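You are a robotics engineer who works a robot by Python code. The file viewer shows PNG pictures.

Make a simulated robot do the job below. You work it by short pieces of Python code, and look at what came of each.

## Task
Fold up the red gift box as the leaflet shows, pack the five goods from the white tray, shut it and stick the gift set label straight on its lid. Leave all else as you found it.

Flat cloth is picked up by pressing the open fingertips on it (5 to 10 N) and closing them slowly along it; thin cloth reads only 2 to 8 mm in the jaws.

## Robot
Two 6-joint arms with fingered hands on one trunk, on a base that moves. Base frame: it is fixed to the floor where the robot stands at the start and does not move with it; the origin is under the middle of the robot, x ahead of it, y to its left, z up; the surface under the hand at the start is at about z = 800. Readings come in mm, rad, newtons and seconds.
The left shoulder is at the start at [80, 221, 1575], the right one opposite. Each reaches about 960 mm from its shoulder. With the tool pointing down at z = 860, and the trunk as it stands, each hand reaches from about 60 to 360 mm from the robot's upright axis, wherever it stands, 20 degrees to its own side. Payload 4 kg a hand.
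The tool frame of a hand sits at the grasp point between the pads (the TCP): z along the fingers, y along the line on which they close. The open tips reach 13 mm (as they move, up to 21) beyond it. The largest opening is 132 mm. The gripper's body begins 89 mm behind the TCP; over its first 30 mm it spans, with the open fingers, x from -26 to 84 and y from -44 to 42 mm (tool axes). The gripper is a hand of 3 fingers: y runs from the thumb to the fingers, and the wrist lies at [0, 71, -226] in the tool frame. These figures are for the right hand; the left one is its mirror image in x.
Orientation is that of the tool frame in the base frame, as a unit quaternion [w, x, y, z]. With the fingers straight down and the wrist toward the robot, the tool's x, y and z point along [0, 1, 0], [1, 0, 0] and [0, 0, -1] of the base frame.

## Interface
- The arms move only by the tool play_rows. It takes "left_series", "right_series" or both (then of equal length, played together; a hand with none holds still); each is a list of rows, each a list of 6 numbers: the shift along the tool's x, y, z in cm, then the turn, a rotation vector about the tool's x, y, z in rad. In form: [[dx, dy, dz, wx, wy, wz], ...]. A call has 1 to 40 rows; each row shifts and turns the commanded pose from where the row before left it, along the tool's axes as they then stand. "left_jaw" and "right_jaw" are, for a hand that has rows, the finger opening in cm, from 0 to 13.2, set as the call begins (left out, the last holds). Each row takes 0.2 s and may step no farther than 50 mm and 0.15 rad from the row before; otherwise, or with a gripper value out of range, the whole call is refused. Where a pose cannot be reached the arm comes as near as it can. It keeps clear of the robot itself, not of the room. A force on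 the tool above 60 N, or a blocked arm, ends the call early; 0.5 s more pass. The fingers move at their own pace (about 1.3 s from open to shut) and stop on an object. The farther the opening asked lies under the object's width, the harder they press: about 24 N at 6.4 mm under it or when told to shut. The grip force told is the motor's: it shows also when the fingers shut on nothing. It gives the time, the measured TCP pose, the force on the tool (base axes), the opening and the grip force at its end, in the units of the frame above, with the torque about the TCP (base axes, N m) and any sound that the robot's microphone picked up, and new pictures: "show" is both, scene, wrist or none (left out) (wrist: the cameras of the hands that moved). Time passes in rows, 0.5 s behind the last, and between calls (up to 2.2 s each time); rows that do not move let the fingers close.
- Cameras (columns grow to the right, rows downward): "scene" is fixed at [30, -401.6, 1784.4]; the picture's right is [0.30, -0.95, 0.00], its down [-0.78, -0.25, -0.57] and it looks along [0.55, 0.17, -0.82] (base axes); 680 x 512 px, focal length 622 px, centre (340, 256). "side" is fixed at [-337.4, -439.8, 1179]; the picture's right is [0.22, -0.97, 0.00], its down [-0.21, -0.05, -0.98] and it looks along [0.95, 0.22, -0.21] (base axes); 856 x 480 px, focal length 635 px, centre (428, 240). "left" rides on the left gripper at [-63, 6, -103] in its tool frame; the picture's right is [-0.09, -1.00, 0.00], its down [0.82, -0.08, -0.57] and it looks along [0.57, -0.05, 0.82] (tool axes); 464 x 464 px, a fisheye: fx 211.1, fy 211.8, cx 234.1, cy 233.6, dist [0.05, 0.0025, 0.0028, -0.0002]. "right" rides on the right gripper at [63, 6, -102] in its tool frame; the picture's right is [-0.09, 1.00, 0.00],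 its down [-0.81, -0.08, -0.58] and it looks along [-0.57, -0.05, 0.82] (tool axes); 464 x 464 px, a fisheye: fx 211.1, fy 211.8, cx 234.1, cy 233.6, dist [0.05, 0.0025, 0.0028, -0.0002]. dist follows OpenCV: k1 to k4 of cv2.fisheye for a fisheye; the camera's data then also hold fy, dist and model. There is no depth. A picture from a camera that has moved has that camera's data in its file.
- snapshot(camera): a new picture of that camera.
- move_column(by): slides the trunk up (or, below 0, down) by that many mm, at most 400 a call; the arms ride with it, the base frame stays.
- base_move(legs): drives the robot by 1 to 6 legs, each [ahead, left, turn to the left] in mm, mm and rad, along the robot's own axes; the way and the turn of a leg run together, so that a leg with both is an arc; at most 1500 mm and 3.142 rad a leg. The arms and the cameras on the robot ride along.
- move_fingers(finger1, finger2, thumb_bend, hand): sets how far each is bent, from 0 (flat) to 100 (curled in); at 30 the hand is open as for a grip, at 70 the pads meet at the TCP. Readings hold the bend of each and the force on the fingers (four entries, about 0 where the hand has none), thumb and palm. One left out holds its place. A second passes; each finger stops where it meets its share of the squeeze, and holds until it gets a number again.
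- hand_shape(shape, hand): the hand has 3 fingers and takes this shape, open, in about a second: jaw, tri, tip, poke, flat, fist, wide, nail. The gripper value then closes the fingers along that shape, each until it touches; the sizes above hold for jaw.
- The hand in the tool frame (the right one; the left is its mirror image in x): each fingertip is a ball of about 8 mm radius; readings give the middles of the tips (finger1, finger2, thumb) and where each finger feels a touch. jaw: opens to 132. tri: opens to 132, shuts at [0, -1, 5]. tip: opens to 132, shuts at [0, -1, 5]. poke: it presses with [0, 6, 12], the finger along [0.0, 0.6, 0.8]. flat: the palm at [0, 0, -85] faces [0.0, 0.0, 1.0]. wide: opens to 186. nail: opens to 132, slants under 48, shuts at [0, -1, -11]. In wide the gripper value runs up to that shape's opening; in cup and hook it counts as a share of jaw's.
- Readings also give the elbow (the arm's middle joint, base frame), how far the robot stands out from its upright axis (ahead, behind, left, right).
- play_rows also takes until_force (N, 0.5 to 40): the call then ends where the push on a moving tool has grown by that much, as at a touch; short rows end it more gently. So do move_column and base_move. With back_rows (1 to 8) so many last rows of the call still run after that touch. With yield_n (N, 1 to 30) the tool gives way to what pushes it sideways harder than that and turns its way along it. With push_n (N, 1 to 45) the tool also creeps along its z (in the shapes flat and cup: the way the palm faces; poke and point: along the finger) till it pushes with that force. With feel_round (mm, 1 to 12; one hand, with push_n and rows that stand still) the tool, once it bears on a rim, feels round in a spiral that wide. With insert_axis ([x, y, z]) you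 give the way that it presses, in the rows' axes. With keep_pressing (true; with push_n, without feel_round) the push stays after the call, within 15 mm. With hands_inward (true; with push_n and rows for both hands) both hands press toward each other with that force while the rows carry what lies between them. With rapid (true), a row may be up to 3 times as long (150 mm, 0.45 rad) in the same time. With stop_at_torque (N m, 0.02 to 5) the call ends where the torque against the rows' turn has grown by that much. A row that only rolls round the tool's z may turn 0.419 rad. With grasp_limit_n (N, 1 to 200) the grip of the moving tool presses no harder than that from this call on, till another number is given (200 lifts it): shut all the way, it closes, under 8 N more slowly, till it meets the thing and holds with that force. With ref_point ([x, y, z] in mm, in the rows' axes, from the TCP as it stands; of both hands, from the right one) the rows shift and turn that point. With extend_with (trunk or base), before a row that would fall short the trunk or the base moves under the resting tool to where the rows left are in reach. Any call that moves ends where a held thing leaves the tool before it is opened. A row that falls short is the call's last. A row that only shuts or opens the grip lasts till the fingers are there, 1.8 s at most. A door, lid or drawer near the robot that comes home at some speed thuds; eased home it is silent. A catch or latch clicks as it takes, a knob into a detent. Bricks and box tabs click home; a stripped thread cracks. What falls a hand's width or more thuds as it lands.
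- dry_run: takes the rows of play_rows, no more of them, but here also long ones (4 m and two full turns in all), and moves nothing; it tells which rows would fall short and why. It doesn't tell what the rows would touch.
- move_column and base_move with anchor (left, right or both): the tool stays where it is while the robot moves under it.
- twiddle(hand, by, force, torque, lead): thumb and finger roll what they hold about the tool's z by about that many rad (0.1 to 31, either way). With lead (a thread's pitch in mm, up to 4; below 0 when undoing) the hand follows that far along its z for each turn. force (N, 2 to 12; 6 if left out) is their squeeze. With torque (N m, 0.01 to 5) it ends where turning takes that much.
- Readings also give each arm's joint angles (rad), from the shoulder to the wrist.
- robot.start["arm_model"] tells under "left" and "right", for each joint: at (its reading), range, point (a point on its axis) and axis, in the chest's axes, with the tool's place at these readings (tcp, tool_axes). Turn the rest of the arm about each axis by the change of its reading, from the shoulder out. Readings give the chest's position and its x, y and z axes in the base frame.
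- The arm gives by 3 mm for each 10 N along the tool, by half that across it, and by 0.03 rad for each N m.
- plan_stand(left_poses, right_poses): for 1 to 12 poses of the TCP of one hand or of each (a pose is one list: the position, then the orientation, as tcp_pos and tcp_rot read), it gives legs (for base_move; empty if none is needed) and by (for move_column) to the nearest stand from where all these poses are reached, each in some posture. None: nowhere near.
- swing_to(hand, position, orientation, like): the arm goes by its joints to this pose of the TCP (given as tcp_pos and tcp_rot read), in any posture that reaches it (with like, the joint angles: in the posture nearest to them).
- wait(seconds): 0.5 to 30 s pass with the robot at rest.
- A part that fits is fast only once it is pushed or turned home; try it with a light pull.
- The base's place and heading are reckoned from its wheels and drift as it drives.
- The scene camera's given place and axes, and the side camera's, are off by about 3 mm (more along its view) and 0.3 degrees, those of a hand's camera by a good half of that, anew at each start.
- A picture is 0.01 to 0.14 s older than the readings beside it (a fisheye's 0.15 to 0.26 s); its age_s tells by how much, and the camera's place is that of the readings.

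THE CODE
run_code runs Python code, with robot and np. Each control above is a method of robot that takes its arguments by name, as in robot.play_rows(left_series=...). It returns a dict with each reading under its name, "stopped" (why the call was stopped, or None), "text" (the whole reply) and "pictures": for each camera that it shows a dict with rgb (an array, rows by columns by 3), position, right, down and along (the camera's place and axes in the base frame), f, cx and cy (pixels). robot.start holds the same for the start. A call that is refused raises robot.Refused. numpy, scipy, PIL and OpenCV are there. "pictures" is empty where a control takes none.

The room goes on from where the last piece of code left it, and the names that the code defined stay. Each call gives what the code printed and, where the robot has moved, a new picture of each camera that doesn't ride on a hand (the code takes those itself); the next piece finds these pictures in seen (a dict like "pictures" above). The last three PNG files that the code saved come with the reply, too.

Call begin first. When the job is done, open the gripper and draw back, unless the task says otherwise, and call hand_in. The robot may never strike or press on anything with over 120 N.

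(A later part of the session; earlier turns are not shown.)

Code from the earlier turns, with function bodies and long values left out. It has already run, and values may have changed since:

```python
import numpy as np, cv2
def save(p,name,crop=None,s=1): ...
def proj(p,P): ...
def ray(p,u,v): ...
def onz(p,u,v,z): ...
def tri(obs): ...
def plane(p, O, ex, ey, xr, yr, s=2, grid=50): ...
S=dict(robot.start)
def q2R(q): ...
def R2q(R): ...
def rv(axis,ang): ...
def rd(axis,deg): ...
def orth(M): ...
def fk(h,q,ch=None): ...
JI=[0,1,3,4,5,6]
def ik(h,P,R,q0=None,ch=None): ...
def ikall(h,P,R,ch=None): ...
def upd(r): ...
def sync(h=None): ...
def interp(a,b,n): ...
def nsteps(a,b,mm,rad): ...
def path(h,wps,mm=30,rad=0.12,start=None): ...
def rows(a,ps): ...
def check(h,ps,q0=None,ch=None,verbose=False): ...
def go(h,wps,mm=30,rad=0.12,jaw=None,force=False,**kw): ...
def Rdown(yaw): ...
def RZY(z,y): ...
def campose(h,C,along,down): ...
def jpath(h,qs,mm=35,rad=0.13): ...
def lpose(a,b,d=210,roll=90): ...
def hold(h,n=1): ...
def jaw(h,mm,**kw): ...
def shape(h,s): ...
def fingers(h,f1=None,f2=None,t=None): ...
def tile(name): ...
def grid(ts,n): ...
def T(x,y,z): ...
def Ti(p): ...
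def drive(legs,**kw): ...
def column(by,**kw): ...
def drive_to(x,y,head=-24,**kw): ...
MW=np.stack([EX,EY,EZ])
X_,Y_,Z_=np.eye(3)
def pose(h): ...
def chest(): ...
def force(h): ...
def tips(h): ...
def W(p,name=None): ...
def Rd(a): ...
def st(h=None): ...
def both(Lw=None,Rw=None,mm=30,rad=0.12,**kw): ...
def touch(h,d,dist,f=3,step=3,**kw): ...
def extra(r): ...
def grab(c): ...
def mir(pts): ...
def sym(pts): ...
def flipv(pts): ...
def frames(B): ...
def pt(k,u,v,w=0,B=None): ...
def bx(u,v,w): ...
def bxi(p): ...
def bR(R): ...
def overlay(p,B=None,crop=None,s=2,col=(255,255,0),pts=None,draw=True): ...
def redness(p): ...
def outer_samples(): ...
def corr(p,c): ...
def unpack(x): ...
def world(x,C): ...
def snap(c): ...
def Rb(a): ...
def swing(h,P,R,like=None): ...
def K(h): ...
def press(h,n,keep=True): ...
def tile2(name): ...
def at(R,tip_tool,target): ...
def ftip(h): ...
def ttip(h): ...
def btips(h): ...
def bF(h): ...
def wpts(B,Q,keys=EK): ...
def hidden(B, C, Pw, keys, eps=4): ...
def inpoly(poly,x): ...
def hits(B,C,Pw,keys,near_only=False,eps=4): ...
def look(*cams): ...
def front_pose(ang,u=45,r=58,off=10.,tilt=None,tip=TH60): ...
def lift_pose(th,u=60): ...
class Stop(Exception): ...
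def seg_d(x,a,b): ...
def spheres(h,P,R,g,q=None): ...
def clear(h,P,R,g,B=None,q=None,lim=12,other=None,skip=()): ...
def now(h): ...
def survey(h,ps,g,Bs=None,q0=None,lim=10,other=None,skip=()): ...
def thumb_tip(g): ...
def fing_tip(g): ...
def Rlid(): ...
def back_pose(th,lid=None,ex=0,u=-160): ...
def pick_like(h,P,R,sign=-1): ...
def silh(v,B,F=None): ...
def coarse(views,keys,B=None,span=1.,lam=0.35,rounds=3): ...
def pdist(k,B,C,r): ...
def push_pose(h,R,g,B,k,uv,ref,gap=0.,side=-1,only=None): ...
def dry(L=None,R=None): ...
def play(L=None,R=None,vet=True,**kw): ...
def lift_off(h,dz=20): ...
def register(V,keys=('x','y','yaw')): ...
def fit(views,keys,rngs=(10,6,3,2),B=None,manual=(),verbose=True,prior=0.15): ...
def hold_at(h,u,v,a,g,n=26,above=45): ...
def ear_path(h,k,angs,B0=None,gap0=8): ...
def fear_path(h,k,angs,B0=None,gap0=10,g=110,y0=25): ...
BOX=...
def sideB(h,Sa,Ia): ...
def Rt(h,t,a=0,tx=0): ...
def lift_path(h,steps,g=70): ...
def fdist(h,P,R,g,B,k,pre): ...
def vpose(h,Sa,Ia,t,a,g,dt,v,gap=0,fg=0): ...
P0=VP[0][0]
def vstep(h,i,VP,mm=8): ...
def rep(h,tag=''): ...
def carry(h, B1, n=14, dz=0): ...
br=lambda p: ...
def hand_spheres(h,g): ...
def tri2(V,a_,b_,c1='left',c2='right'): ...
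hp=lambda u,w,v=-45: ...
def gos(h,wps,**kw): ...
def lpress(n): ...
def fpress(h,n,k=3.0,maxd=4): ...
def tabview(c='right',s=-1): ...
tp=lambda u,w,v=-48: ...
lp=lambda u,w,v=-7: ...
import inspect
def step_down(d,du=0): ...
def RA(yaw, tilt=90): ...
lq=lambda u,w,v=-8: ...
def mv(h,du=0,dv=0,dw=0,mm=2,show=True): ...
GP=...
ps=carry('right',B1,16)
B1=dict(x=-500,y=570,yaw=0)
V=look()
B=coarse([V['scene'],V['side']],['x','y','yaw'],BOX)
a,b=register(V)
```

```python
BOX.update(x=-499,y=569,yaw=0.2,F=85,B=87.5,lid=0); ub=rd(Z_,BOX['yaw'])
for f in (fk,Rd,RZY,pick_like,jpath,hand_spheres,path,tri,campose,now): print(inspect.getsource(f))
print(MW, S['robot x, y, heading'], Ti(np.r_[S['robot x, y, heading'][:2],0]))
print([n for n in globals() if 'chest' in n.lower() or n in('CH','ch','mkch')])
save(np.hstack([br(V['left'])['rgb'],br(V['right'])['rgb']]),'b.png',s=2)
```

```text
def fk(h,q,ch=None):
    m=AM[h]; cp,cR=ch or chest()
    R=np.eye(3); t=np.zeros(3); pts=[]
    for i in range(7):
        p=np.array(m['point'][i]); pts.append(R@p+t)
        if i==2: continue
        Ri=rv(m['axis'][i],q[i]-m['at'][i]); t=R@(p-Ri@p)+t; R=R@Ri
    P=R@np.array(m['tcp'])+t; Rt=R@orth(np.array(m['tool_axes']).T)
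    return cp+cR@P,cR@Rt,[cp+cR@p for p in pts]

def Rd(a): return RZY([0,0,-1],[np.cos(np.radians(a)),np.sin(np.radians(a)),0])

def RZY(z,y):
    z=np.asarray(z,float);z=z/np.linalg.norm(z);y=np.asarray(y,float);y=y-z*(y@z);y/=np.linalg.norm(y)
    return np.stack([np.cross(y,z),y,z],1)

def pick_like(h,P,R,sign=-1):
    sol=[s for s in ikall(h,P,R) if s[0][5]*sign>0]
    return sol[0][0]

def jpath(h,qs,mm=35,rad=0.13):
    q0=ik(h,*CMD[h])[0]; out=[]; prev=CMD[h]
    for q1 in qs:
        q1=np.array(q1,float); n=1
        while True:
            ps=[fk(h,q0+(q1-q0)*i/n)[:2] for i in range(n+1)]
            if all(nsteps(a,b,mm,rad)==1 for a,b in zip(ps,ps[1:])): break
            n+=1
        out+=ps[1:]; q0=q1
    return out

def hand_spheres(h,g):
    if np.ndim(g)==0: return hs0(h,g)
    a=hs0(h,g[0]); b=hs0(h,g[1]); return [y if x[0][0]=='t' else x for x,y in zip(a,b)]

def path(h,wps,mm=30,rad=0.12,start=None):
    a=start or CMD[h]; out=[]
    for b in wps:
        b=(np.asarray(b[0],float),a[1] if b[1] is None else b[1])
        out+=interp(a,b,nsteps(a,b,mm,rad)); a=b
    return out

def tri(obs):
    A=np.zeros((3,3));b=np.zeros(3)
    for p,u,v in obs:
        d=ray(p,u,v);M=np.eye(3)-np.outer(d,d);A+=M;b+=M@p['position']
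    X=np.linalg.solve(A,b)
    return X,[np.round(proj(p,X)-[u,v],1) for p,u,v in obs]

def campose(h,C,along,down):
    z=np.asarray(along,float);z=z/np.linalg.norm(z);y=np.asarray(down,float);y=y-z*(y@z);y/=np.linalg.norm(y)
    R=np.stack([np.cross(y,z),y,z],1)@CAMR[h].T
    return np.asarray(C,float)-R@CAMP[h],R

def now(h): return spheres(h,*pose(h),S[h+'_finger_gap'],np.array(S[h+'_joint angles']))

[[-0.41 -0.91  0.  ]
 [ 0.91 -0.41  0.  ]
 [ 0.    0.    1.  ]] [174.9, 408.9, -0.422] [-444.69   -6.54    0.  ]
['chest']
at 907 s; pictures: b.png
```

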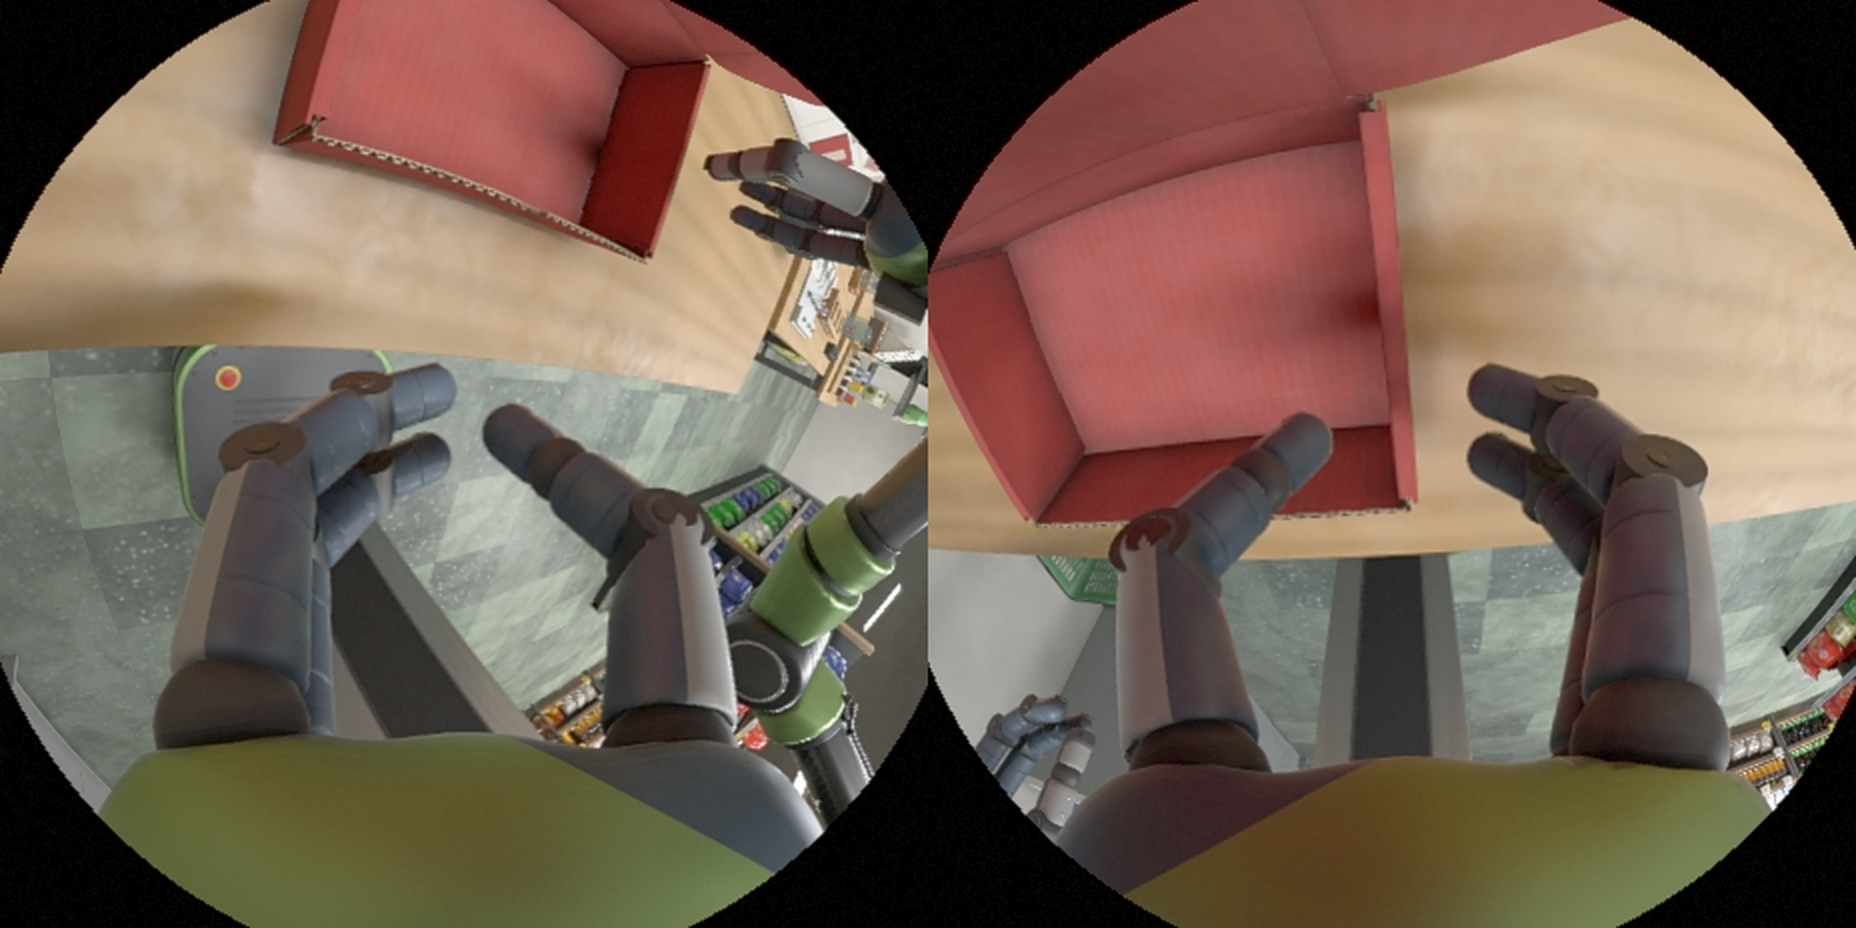

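```python
def bear(p,u,v):
    d=ray(p,u,v); return p['position'][:2],d[:2]/np.linalg.norm(d[:2])
for lpx,rpx in (((385,735),(1352,758)),((490,735),(1432,758))):
    o1,d1=bear(V['left'],lpx[0]/2,lpx[1]/2); o2,d2=bear(V['right'],(rpx[0]-928)/2,rpx[1]/2)
    t=np.linalg.solve(np.c_[d1,-d2],o2-o1); print('column edge',o1+t[0]*d1)
print(chest())
def mkch(x,y,z=1450,head=0): return (np.array([x,y,z],float),rd(Z_,head)@chest()[1])
G={'green':(-987,803,80),'yellow':(-918,781,77),'purple':(-828,805,88),'brown':(-953,913,66),'orange':(-818,921,76)}
for (x,y,z) in ((-740,200,1450),(-740,250,1450),(-740,200,1380)):
  print('base',x,y,z)
  for k,(gx,gy,a) in G.items():
    for aa in (a,a-180):
      out=[]
      for zz in (820,900):
        s=ikall('left',np.array([gx,gy,zz]),Rd(aa),mkch(x,y,z)); out.append([(q[JI].round(1).tolist(),round(m,2)) for q,e,m in s if q[5]<0])
      print(' ',k,aa,out)
```

```text
column edge [-502.06  -76.26]
column edge [-377.01  -79.45]
(array([-441.76,   -3.26, 1449.9 ]), array([[ 0., -1., -0.],
       [ 1.,  0.,  0.],
       [-0., -0.,  1.]]))
base -740 200 1450
  green 80 [[([0.0, 0.9, 0.2, -0.1, -1.8, -0.2], np.float64(0.0))], []]
  green -100 [[([0.1, 0.2, 1.3, 0.2, -0.9, 2.8], np.float64(0.2))], [([0.1, 0.2, 1.6, 0.2, -1.1, 2.9], np.float64(0.14))]]
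  yellow 77 [[([-0.1, 0.7, 0.6, -0.1, -2.0, -0.1], np.float64(0.02))], []]
  yellow -103 [[([-0.1, 0.2, 1.4, 0.1, -0.9, 2.9], np.float64(0.07))], [([-0.1, 0.2, 1.6, 0.1, -1.1, 3.0], np.float64(0.04))]]
  purple 88 [[], []]
  purple -92 [[([-0.3, 0.3, 1.3, -0.2, -0.9, -2.8], np.float64(0.19))], [([-0.3, 0.3, 1.5, -0.2, -1.1, -2.9], np.float64(0.13))]]
  brown 66 [[], []]
  brown -114 [[([0.0, 0.6, 0.7, 0.4, -0.7, 2.4], np.float64(0.45))], [([0.0, 0.6, 1.1, 0.3, -1.0, 2.6], np.float64(0.41))]]
  orange 76 [[], []]
  orange -104 [[], []]
base -740 250 1450
  green 80 [[], []]
  green -100 [[([0.1, 0.1, 1.5, 0.2, -0.9, 2.8], np.float64(0.2))], [([0.1, 0.1, 1.7, 0.2, -1.1, 2.9], np.float64(0.14))]]
  yellow 77 [[], []]
  yellow -103 [[([-0.1, 0.0, 1.6, 0.1, -0.9, 2.9], np.float64(0.06))], [([-0.1, 0.0, 1.8, 0.1, -1.1, 3.0], np.float64(0.03))]]
  purple 88 [[], []]
  purple -92 [[([-0.3, 0.1, 1.4, -0.2, -0.9, -2.8], np.float64(0.22))], [([-0.3, 0.1, 1.7, -0.2, -1.1, -2.8], np.float64(0.16))]]
  brown 66 [[], []]
  brown -114 [[([0.0, 0.4, 1.0, 0.4, -0.8, 2.5], np.float64(0.48))], [([0.0, 0.4, 1.3, 0.3, -1.1, 2.6], np.float64(0.38))]]
  orange 76 [[], []]
  orange -104 [[], []]
base -740 200 1380
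  green 80 [[], []]
  green -100 [[([0.1, 0.2, 1.5, 0.2, -1.1, 2.9], np.float64(0.15))], [([0.1, 0.2, 1.7, 0.2, -1.3, 2.9], np.float64(0.1))]]
  yellow 77 [[], []]
  yellow -103 [[([-0.1, 0.2, 1.6, 0.1, -1.1, 3.0], np.float64(0.04))], [([-0.1, 0.2, 1.8, 0.1, -1.3, 3.0], np.float64(0.01))]]
  purple 88 [[], []]
  purple -92 [[([-0.3, 0.3, 1.5, -0.2, -1.1, -2.9], np.float64(0.14))], [([-0.3, 0.3, 1.7, -0.2, -1.3, -2.9], np.float64(0.1))]]
  brown 66 [[], []]
  brown -114 [[([0.0, 0.6, 1.0, 0.3, -1.0, 2.6], np.float64(0.42))], [([0.0, 0.6, 1.2, 0.3, -1.2, 2.7], np.float64(0.34))]]
  orange 76 [[], []]
  orange -104 [[], []]
at 907 s; pictures: none, as the robot has not moved
```

```python
for (x,y,z) in ((-530,230,1450),):
  ch=mkch(x,y,z)
  for k,(gx,gy,a) in G.items():
      out=[]
      for zz in (820,920):
        s=ikall('left',np.array([gx,gy,zz]),Rd(a-180),ch); out.append([(q[JI].round(1).tolist(),round(float(m),2)) for q,e,m in s if q[5]<0])
      print(' ',k,out)
  for u,v,a in ((0,-8,180),(42,-8,180),(-58,0,-90),(58,0,-90)):
      out=[]
      for w in (22,140):
        s=ikall('left',bx(u,v,w),Rb(a),ch); out.append([(q[JI].round(1).tolist(),round(float(m),2)) for q,e,m in s if q[5]<0])
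      print(' ',u,v,a,out)
print(pose('left')[0],pose('right')[0])
for h,P,R in (('left',[-770,330,980],Rd(-130)),('right',[-130,300,980],Rd(-30))):
    print(h,[(q[JI].round(1).tolist(),round(float(m),2)) for q,e,m in ikall(h,np.array(P,float),R)])
```

```text
green [[([0.5, 0.3, 1.2, 0.5, -1.0, 2.3], 0.73)], [([0.5, 0.3, 1.5, 0.4, -1.3, 2.4], 0.58)]]
  yellow [[([0.4, 0.2, 1.4, 0.5, -1.0, 2.4], 0.65)], [([0.4, 0.2, 1.7, 0.4, -1.3, 2.5], 0.51)]]
  purple [[([0.2, 0.1, 1.4, 0.2, -0.9, 2.9], 0.14)], [([0.2, 0.2, 1.7, 0.1, -1.2, 2.9], 0.09)]]
  brown [[([0.4, 0.7, 0.5, 0.7, -0.8, 1.9], 0.25)], [([0.4, 0.6, 1.0, 0.5, -1.2, 2.2], 0.78)]]
  orange [[([0.2, 0.5, 0.8, 0.4, -0.8, 2.6], 0.44)], [([0.2, 0.5, 1.2, 0.3, -1.1, 2.7], 0.31)]]
  0 -8 180 [[([-0.6, -0.2, 1.8, 0.6, -1.2, 2.1], 0.78)], [([-0.6, -0.1, 2.1, 0.5, -1.5, 2.3], 0.46)]]
  42 -8 180 [[([-0.7, -0.1, 1.7, 0.6, -1.2, 2.2], 0.81)], [([-0.7, -0.1, 2.0, 0.5, -1.5, 2.4], 0.53)]]
  -58 0 -90 [[([-0.8, -0.3, 1.9, -0.5, -1.1, -2.2], 0.69)], [([-0.8, -0.3, 2.2, -0.5, -1.4, -2.4], 0.37)]]
  58 0 -90 [[([-1.0, -0.0, 1.6, -0.6, -1.3, -2.0], 0.75)], [([-1.0, -0.0, 2.0, -0.6, -1.5, -2.2], 0.47)]]
[-591.11  399.29  975.3 ] [-378.27  554.81  931.2 ]
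left [([0.6, -0.3, 2.3, -2.4, 1.8, -1.1], 0.2), ([0.6, -0.3, 2.3, 0.7, -1.8, 2.1], 0.2)]
right []
at 907 s; pictures: none, as the robot has not moved
```

```python
sync()
Pr,Rr=np.array([-190,380,975.]),Rd(-55)
print([(q[JI].round(1).tolist(),round(float(m),2)) for q,e,m in ikall('right',Pr,Rr)])
ps=path('right',[(bx(150,-70,150),Rd(-15)),(Pr,Rr)]); print(check('right',ps), [clear('right',P,R,40) for P,R in ps if clear('right',P,R,40)])
gos('right',[(bx(150,-70,150),Rd(-15)),(Pr,Rr)])
Pl,Rl=np.array([-790,380,1000.]),Rd(-110)
print([(q[JI].round(1).tolist(),round(float(m),2)) for q,e,m in ikall('left',Pl,Rl)])
gos('left',[(np.array([-760,370,1000.]),Rd(-130))])
print(S['left_joint angles'])
```

```text
[([0.3, -0.3, 2.3, -2.6, 1.6, -0.8], 0.25), ([0.3, -0.3, 2.3, 0.5, -1.6, 2.4], 0.26)]
{'err': np.float64(0.0), 'margin': np.float64(0.26), 'jump': np.float64(0.11), 'q': array([ 0.28, -0.26,  0.  ,  2.3 ,  0.53, -1.56,  2.38])} []
[([0.6, -0.2, 2.3, -2.6, 1.7, -0.7], 0.25), ([0.6, -0.2, 2.3, 0.5, -1.7, 2.4], 0.26)]
[0.545, -0.176, 0.0, 2.321, -2.466, 1.81, -0.96]
at 911 s; pictures: scene, side
```

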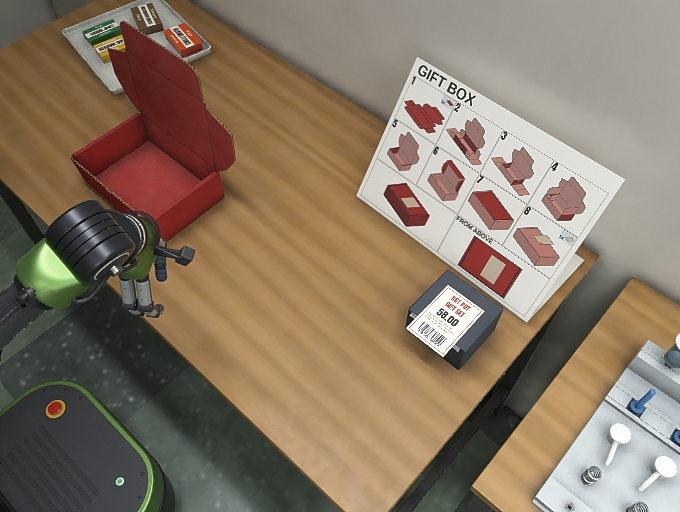

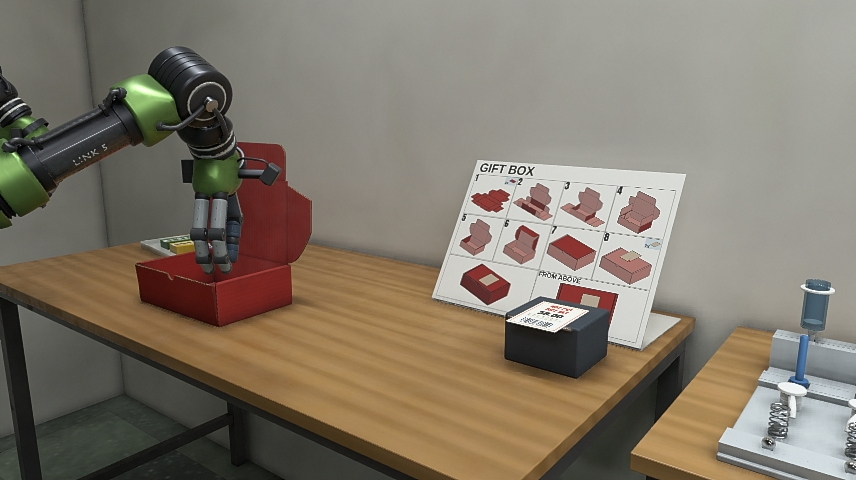

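```python
gos('right',[(np.array([-90,360,975.]),Rd(-60))])
q0=np.array(S['left_joint angles']); q1=pick_like('left',Pl,Rl)
for f in np.linspace(0,1,9):
    q=q0+f*(q1-q0); P,R,_=fk('left',q); print(P.round(0),clear('left',P,R,8,None,q,60))
```

```text
[-761.  367. 1002.] {}
[-685.  450. 1079.] {}
[-651.  490. 1220.] {}
[-708.  477. 1364.] {}
[-846.  439. 1424.] {}
[-982.  415. 1355.] {}
[-1022.   419.  1199.] {}
[-937.  421. 1056.] {}
[-790.  380. 1000.] {}
at 913 s; pictures: scene, side
```

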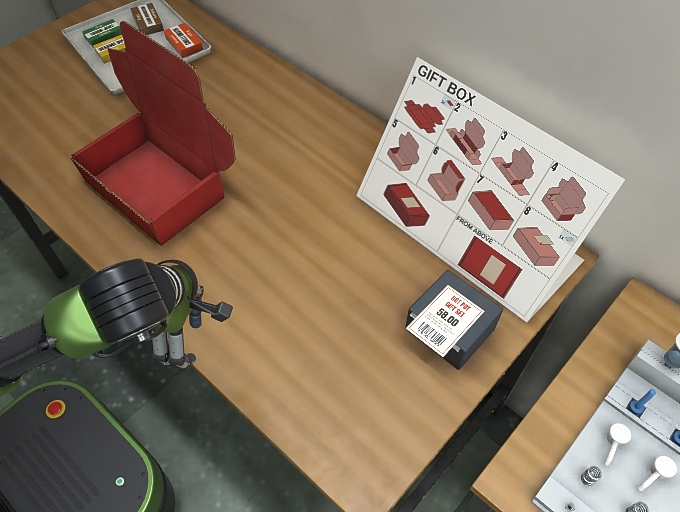

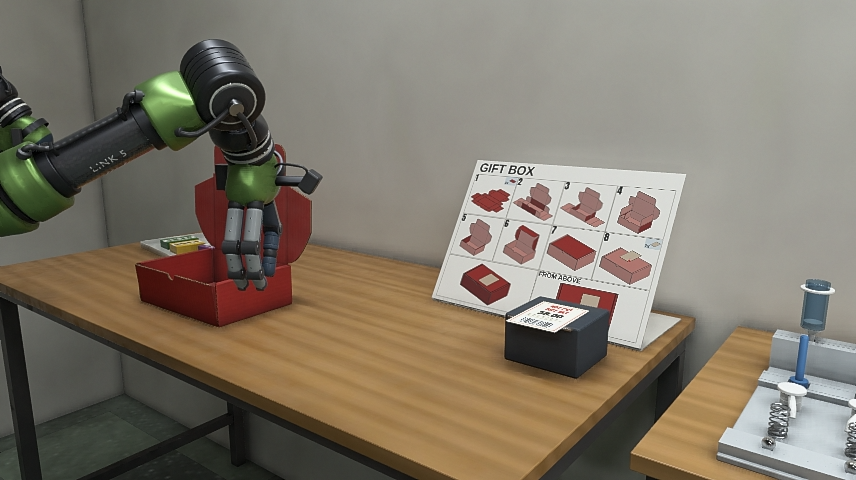

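```python
for f in (0.3,0.68,1.0):
    q=q0+f*(q1-q0); P,R,_=fk('left',q)
    swing('left',P,R,like=q); print(np.round(S['left_joint angles'],2),pose('left')[0].round(0))
sync()
```

```text
[ 0.56 -0.18  0.    2.33 -1.57  0.78  0.06] [-662.  490. 1283.]
[ 0.56 -0.18  0.    2.32 -0.4  -0.54  1.31] [-1014.   414.  1291.]
[ 0.57 -0.17  0.    2.31  0.54 -1.66  2.4 ] [-790.  379. 1001.]
at 919 s; pictures: scene, side
```

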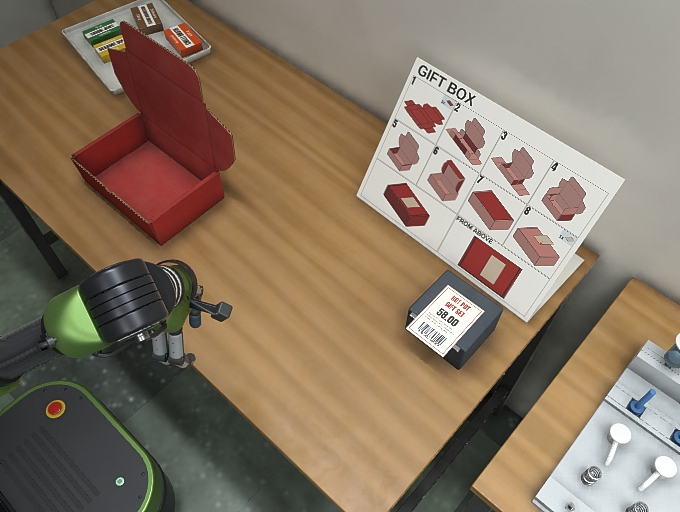

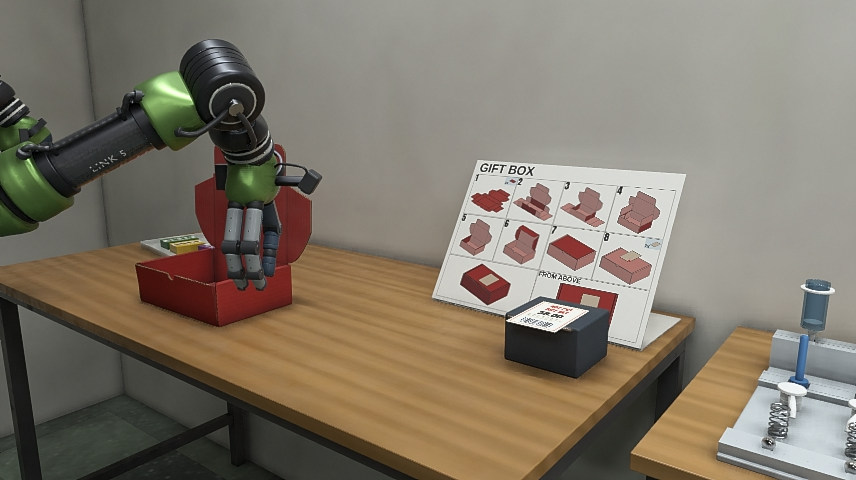

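```python
drive_to(-530,230)
print(pose('left')[0],pose('right')[0],S['left_elbow'],S['right_elbow'])
gos('left',[(np.array([-850,800,960.]),Rd(-105))],jaw=100)
V1=snap('left')
save(V1,'a.png',s=2.5)
```

```text
None [] [423.5, 382.7, -0.42] [-521.87  231.23    0.  ]
[-875.54  615.5  1000.2 ] [-173.93  594.23  973.1 ] [558.3, 552.5, 1074.4] [382.4, 194.1, 1074.7]
at 924 s; pictures: scene, side, a.png
```

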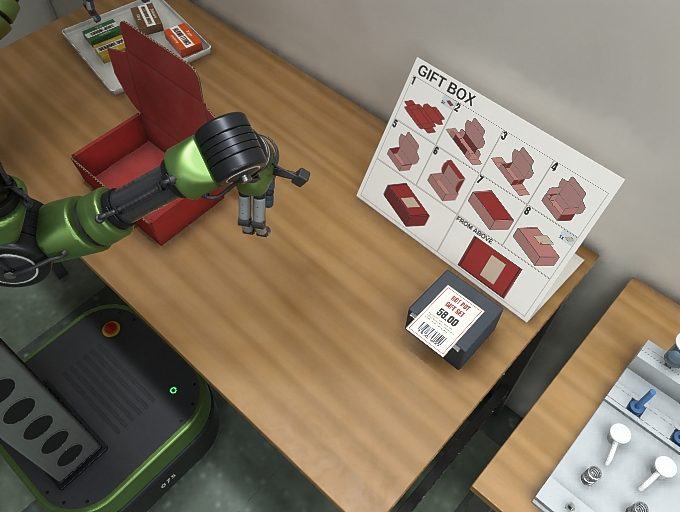

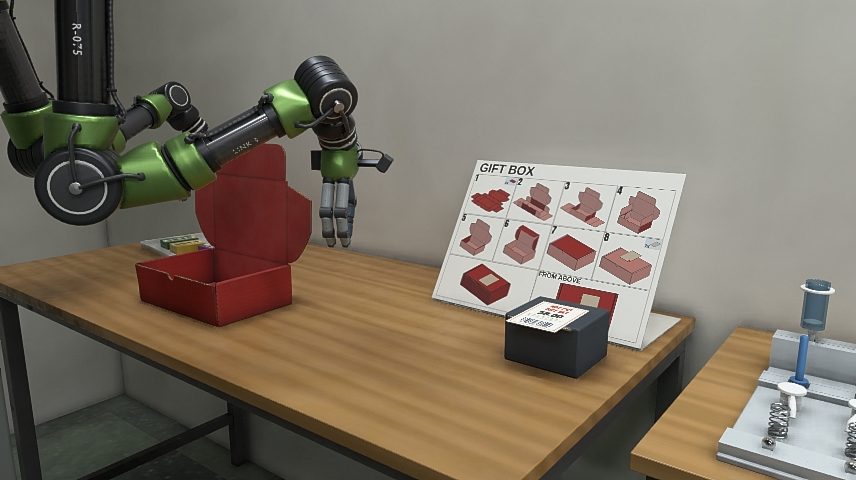

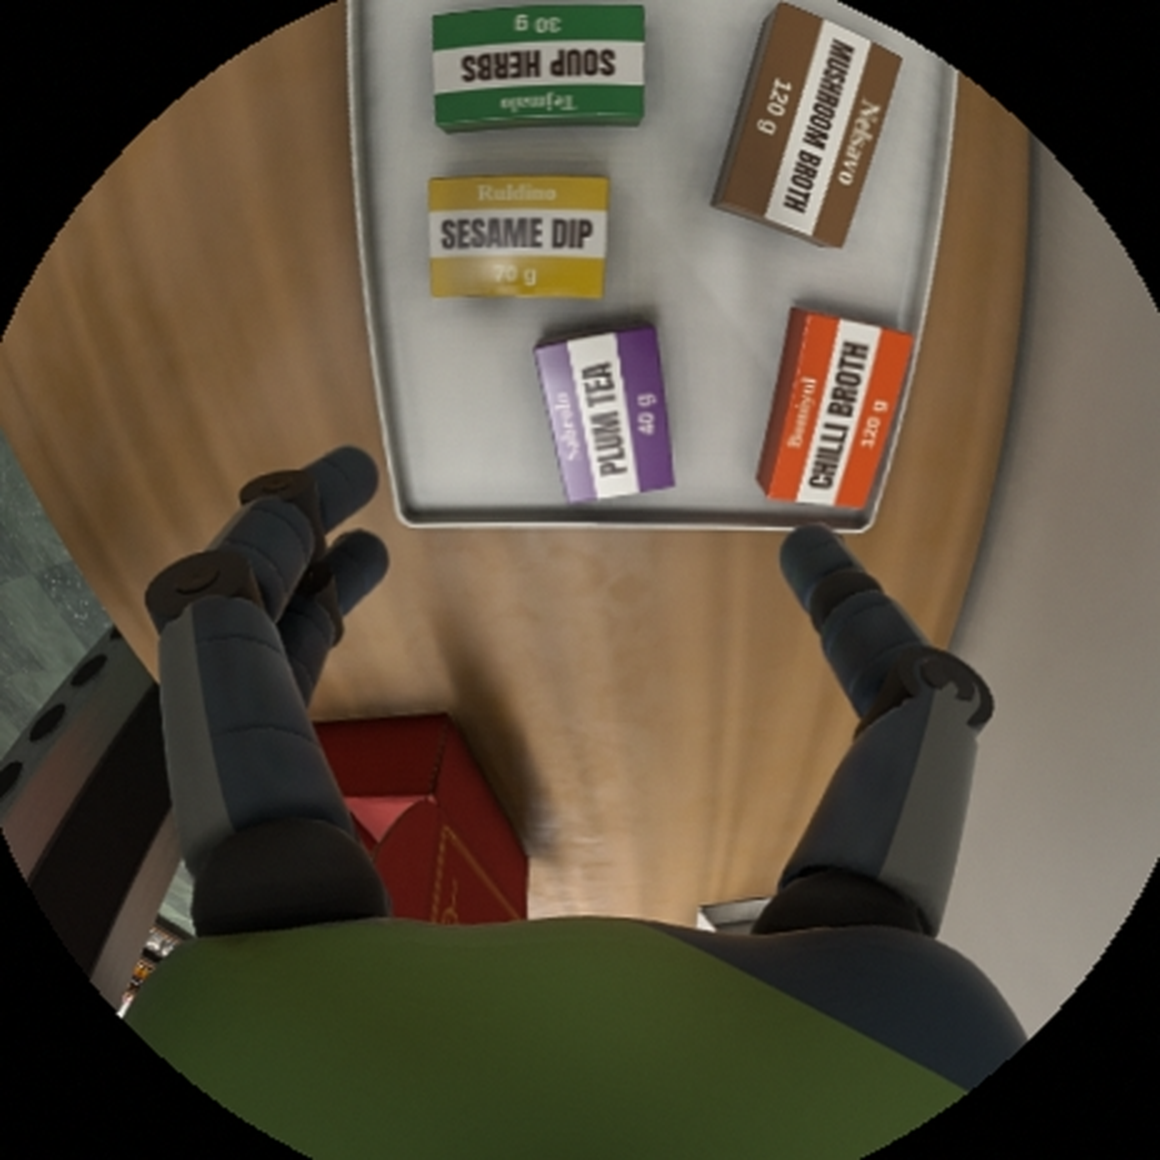

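```python
gos('left',[(np.array([-970,880,960.]),Rd(-105))])
V2=snap('left')
save(V2,'a.png',s=2.5)
im=[plane(p,[0,0,830],X_,Y_,(-1060,-740),(720,1000),s=3,grid=50) for p in (V1,V2)]
save(np.hstack(im),'b.png')
```

```text
at 925 s; pictures: scene, side, a.png, b.png
```

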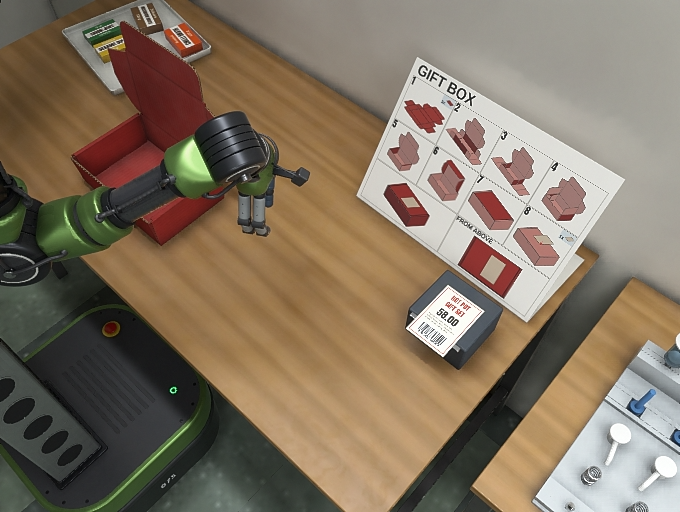

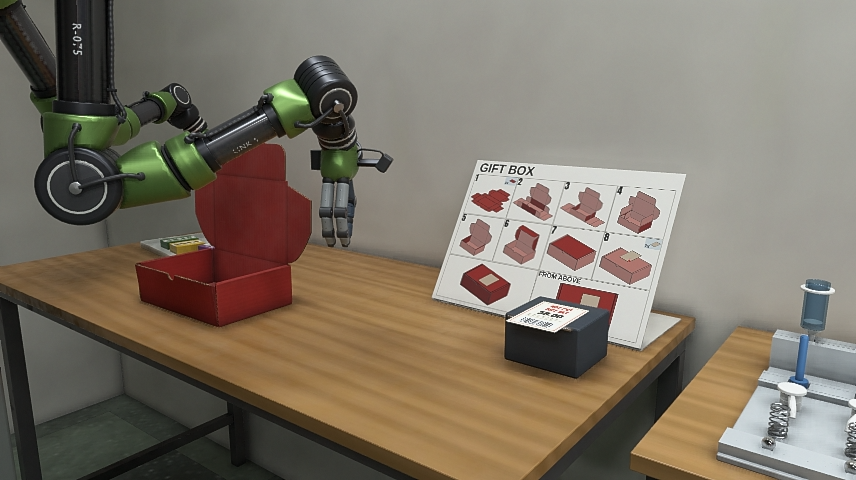

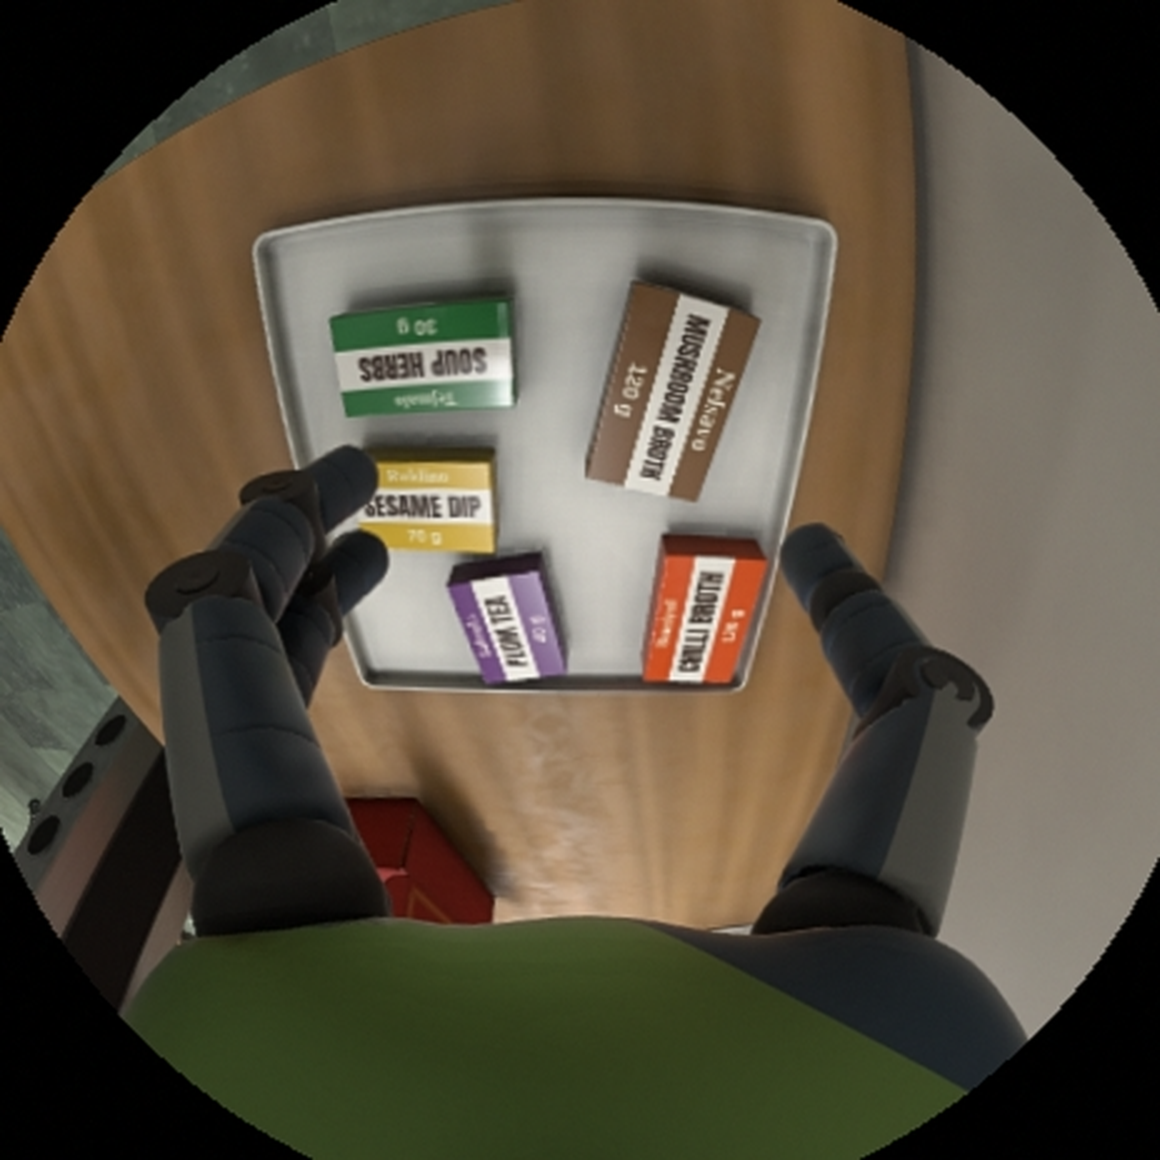

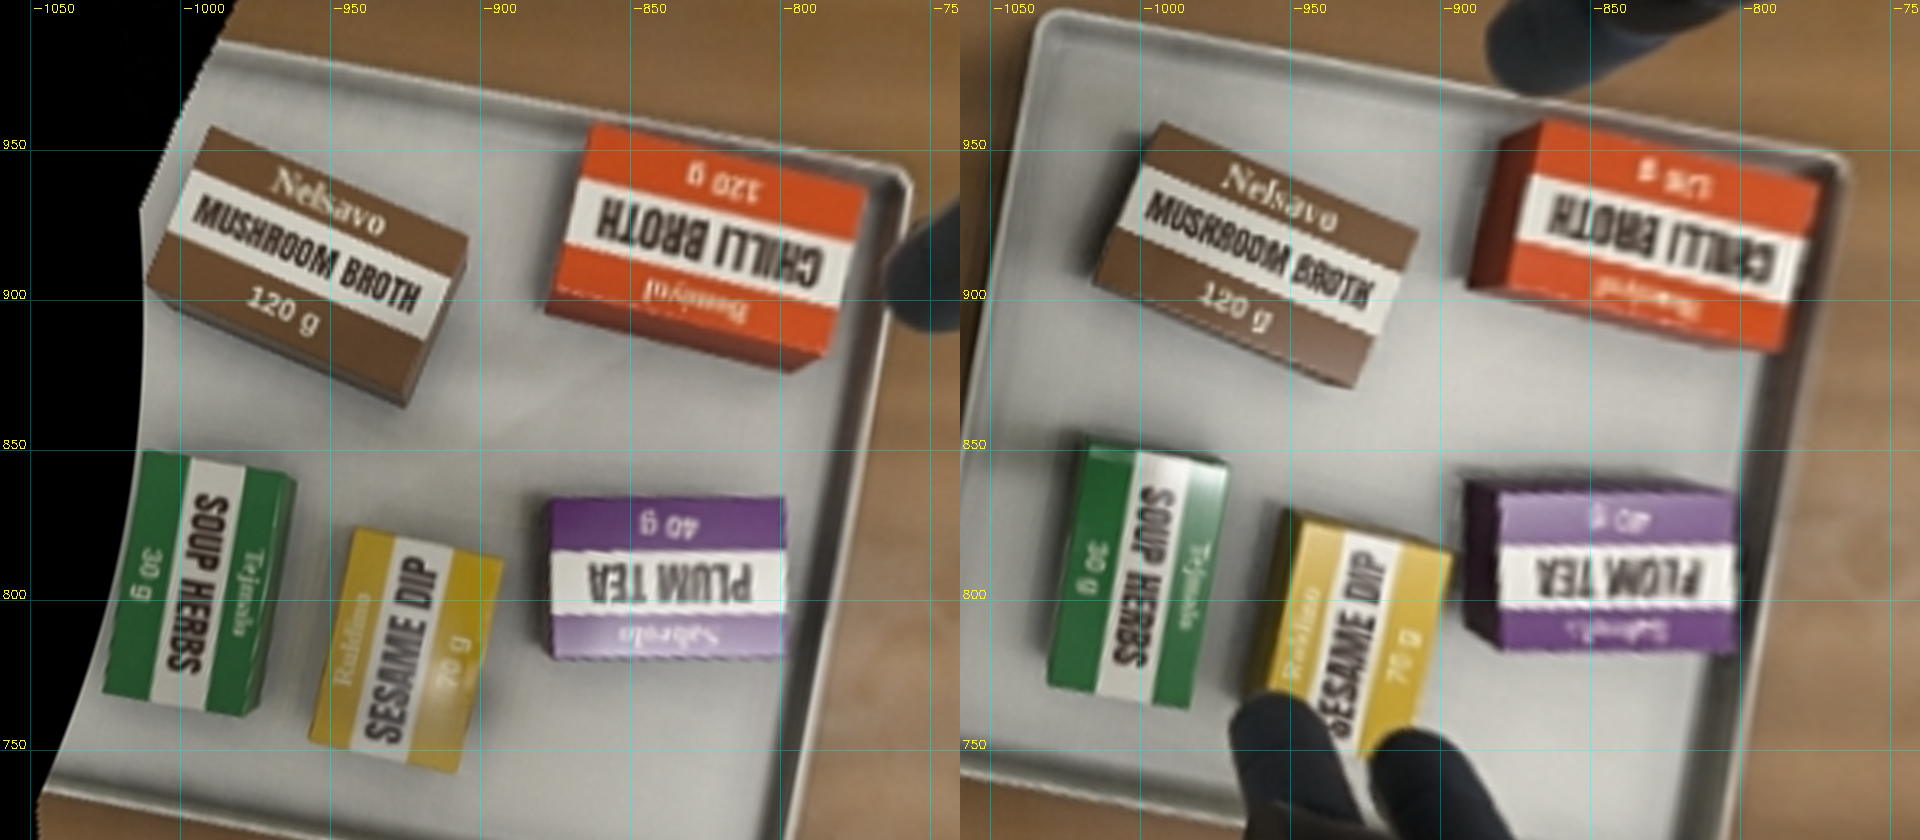

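```python
CP={'brown':[((210,126),(1162,121)),((469,237),(1420,232)),((403,393),(1353,388)),((146,282),(1093,281))],
'orange':[((592,123),(1545,120)),((867,186),(1820,182)),((829,351),(1780,351)),((555,289),(1507,288))],
'purple':[((552,498),(1502,492)),((786,496),(1735,490)),((787,658),(1734,653)),((553,660),(1502,652))],
'yellow':[((355,527),(1305,521)),((503,558),(1452,552)),((458,772),(1407,766)),((309,742),(1259,736))],
'green':[((145,449),(1087,443)),((286,471),(1229,462)),((245,716),(1189,708)),((103,693),(1046,685))]}
GD={}
for k,c in CP.items():
    P=[]
    for a,b in c:
        A=np.array([-1060+a[0]/3,1000-a[1]/3,830]); B=np.array([-1060+(b[0]-960)/3,1000-b[1]/3,830])
        X,e=tri([(V1,*proj(V1,A)),(V2,*proj(V2,B))]); P.append(X)
    P=np.array(P); e=np.roll(P,-1,0)-P
    ang=np.degrees(np.arctan2((e[0]-e[2])[1],(e[0]-e[2])[0]))
    GD[k]=dict(c=P.mean(0),sx=np.linalg.norm((e[0]-e[2])[:2])/2,sy=np.linalg.norm((e[1]-e[3])[:2])/2,ang=ang)
    print(k,P.mean(0).round(1),P[:,2].round(0),round(GD[k]['sx'],1),round(GD[k]['sy'],1),round(ang,1))
X,e=tri([(V1,*proj(V1,np.array([-1060+910/3,1000-178/3,830]))),(V2,*proj(V2,np.array([-1060+(1848-960)/3,1000-162/3,830])))]); print('rim corner',X)
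```

```text
brown [-959.   915.8  824. ] [825. 824. 824. 823.] 96.0 58.1 -23.0
orange [-821.8  922.5  826. ] [826. 826. 826. 826.] 95.3 58.4 -12.8
purple [-834.6  807.1  822.8] [823. 823. 823. 822.] 80.2 55.7 0.3
yellow [-925.   782.5  823.1] [823. 823. 823. 823.] 51.9 75.2 -11.8
green [-999.1  805.4  819.4] [819. 819. 820. 819.] 50.1 86.2 -8.6
rim corner [-745.84  949.84  813.82]
at 925 s; pictures: none, as the robot has not moved
```

```python
gos('left',[(np.array([-959,916,880.]),Rd(-113))],jaw=20)
gos('left',[(np.array([-959,916,848.]),Rd(-113))],mm=10); play(L=hold('left',2))
touch('left',-Z_,20,2,step=2); print('brown top',pose('left')[0],tips('left').round(1),force('left')); lift_off('left',25)
gos('left',[(np.array([-905,862,865.]),Rd(-180))],jaw=8)
gos('left',[(np.array([-897,860,830.]),Rd(-180))],mm=10); play(L=hold('left',2))
touch('left',-Z_,22,2,step=2); print('floor',pose('left')[0],tips('left').round(1),force('left')); lift_off('left',60)
def rollpath(P0,P1,a0,a1,n):
    return [(P0+(P1-P0)*f,Rd(a0+(a1-a0)*f)) for f in np.linspace(0,1,n+1)[1:]]
P0=np.array([-820,640,925.]); q=pick_like('left',P0,Rd(-113))
survey('left',rollpath(P0,np.array([-780,520,925.]),247,-90,16),60,q0=q,lim=40)
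```

```text
>> stopped in row 4 (left hand): the force on the tool changed by as much as was asked; the commanded pose now lies on the row's line, as far along as the tool got []
brown top [-956.76  913.97  843.8 ] [[-974.4  901.7  838. ]
 [-952.5  893.   839.2]
 [-949.4  932.1  839.7]] [ 0.07 -0.41  0.2 ]
Traceback (most recent call last):
  File "code166", line 6, in <module>
    touch('left',-Z_,22,2,step=2); print('floor',pose('left')[0],tips('left').round(1),force('left')); lift_off('left',60)
    ~~~~~^^^^^^^^^^^^^^^^^^^^^^^^
  File "code19", line 7, in touch
    r=play(**{('L' if h=='left' else 'R'):path(h,[(P+d*dist,R)],step)},until_force=f,**kw)
  File "code59", line 6, in play
    if bad: raise Stop('dry '+str(bad))
            ^^^^^^^^^^^^^^^^^^^^^^^^^^^
Stop: dry ['left hand would fall short: row 11 (row 11: the arm is stretched; short by 3.0 mm and 0.0 rad; the last pose is in reach with the trunk moved by -150.0 mm; with extend_with the robot looks for a place from which the rows are in ']
at 935 s; pictures: scene, side
```

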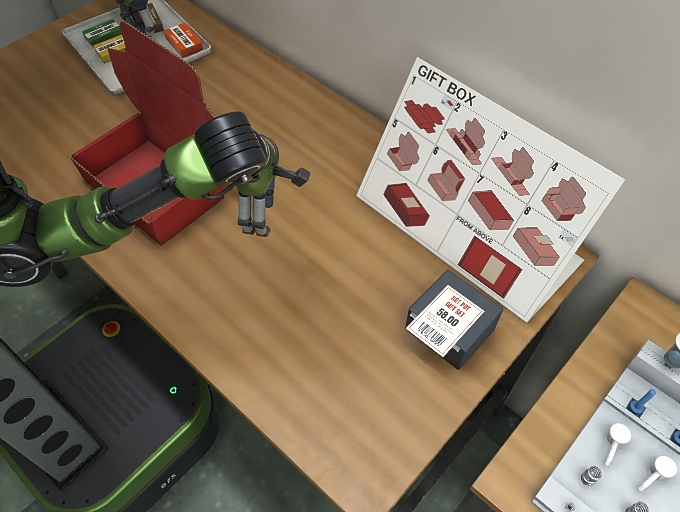

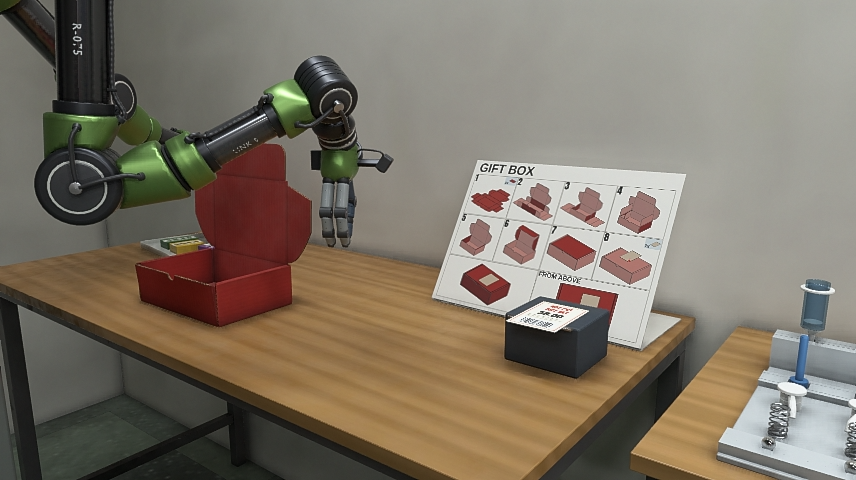

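```python
lift_off('left',90)
column(-30)
def rollpath(P0,P1,a0,a1,n):
    return [(P0+(P1-P0)*f,Rd(a0+(a1-a0)*f)) for f in np.linspace(0,1,n+1)[1:]]
P0=np.array([-820,640,925.]); q=pick_like('left',P0,Rd(-113))
survey('left',rollpath(P0,np.array([-780,520,925.]),247,-90,16),60,q0=q,lim=40)
print(pose('left')[0],pose('right')[0])
```

```text
None [] [425.5, 385.7, 1420.3]
0 [-318.   65.  125.] e0 m0.34 [ 0.4 -0.2  2.2  0.6 -1.7  2.1] {}
1 [-316.   57.  125.] e0 m0.12 [ 0.4 -0.1  2.1  0.7 -1.9  1.9] {}
2 [-313.   50.  125.] e20 m0.00 [ 0.4 -0.1  2.1  0.7 -2.   1.6] {}
3 [-311.   42.  125.] e58 m0.00 [ 0.3 -0.2  2.1  0.6 -2.   1.3] {}
4 [-308.   35.  125.] e88 m0.00 [ 0.2 -0.3  2.2  0.5 -2.   0.9] {}
5 [-306.   27.  125.] e108 m0.00 [ 0.2 -0.4  2.2  0.2 -2.   0.5] {}
6 [-303.   20.  125.] e113 m0.00 [ 0.2 -0.4  2.2 -0.  -2.  -0. ] {}
7 [-301.   12.  125.] e104 m0.00 [ 0.2 -0.4  2.3 -0.3 -2.  -0.5] {}
8 [-298.    5.  125.] e82 m0.00 [ 0.1 -0.4  2.3 -0.5 -2.  -1. ] {}
9 [-296.   -3.  125.] e52 m0.00 [ 0.  -0.3  2.3 -0.6 -2.  -1.3] {}
10 [-294.  -10.  125.] e17 m0.00 [-0.1 -0.3  2.3 -0.7 -2.  -1.6] {}
11 [-291.  -18.  125.] e0 m0.13 [-0.1 -0.4  2.3 -0.7 -1.9 -1.8] {}
12 [-289.  -25.  125.] e0 m0.19 [-0.1 -0.4  2.4 -0.6 -1.6 -2.1] {}
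13 [-286.  -33.  125.] e0 m0.13 [-0.1 -0.5  2.4 -0.5 -1.4 -2.4] {}
14 [-284.  -41.  125.] e0 m0.10 [ 0.1 -0.6  2.5 -0.2 -1.2 -2.8] {}
15 [-281.  -48.  125.] e29 m0.00 [-0.1 -0.7  2.5 -0.2 -1.1 -3. ] {}
[-895.51  859.25  891.1 ] [-174.29  592.32  943.8 ]
at 938 s; pictures: scene, side
```

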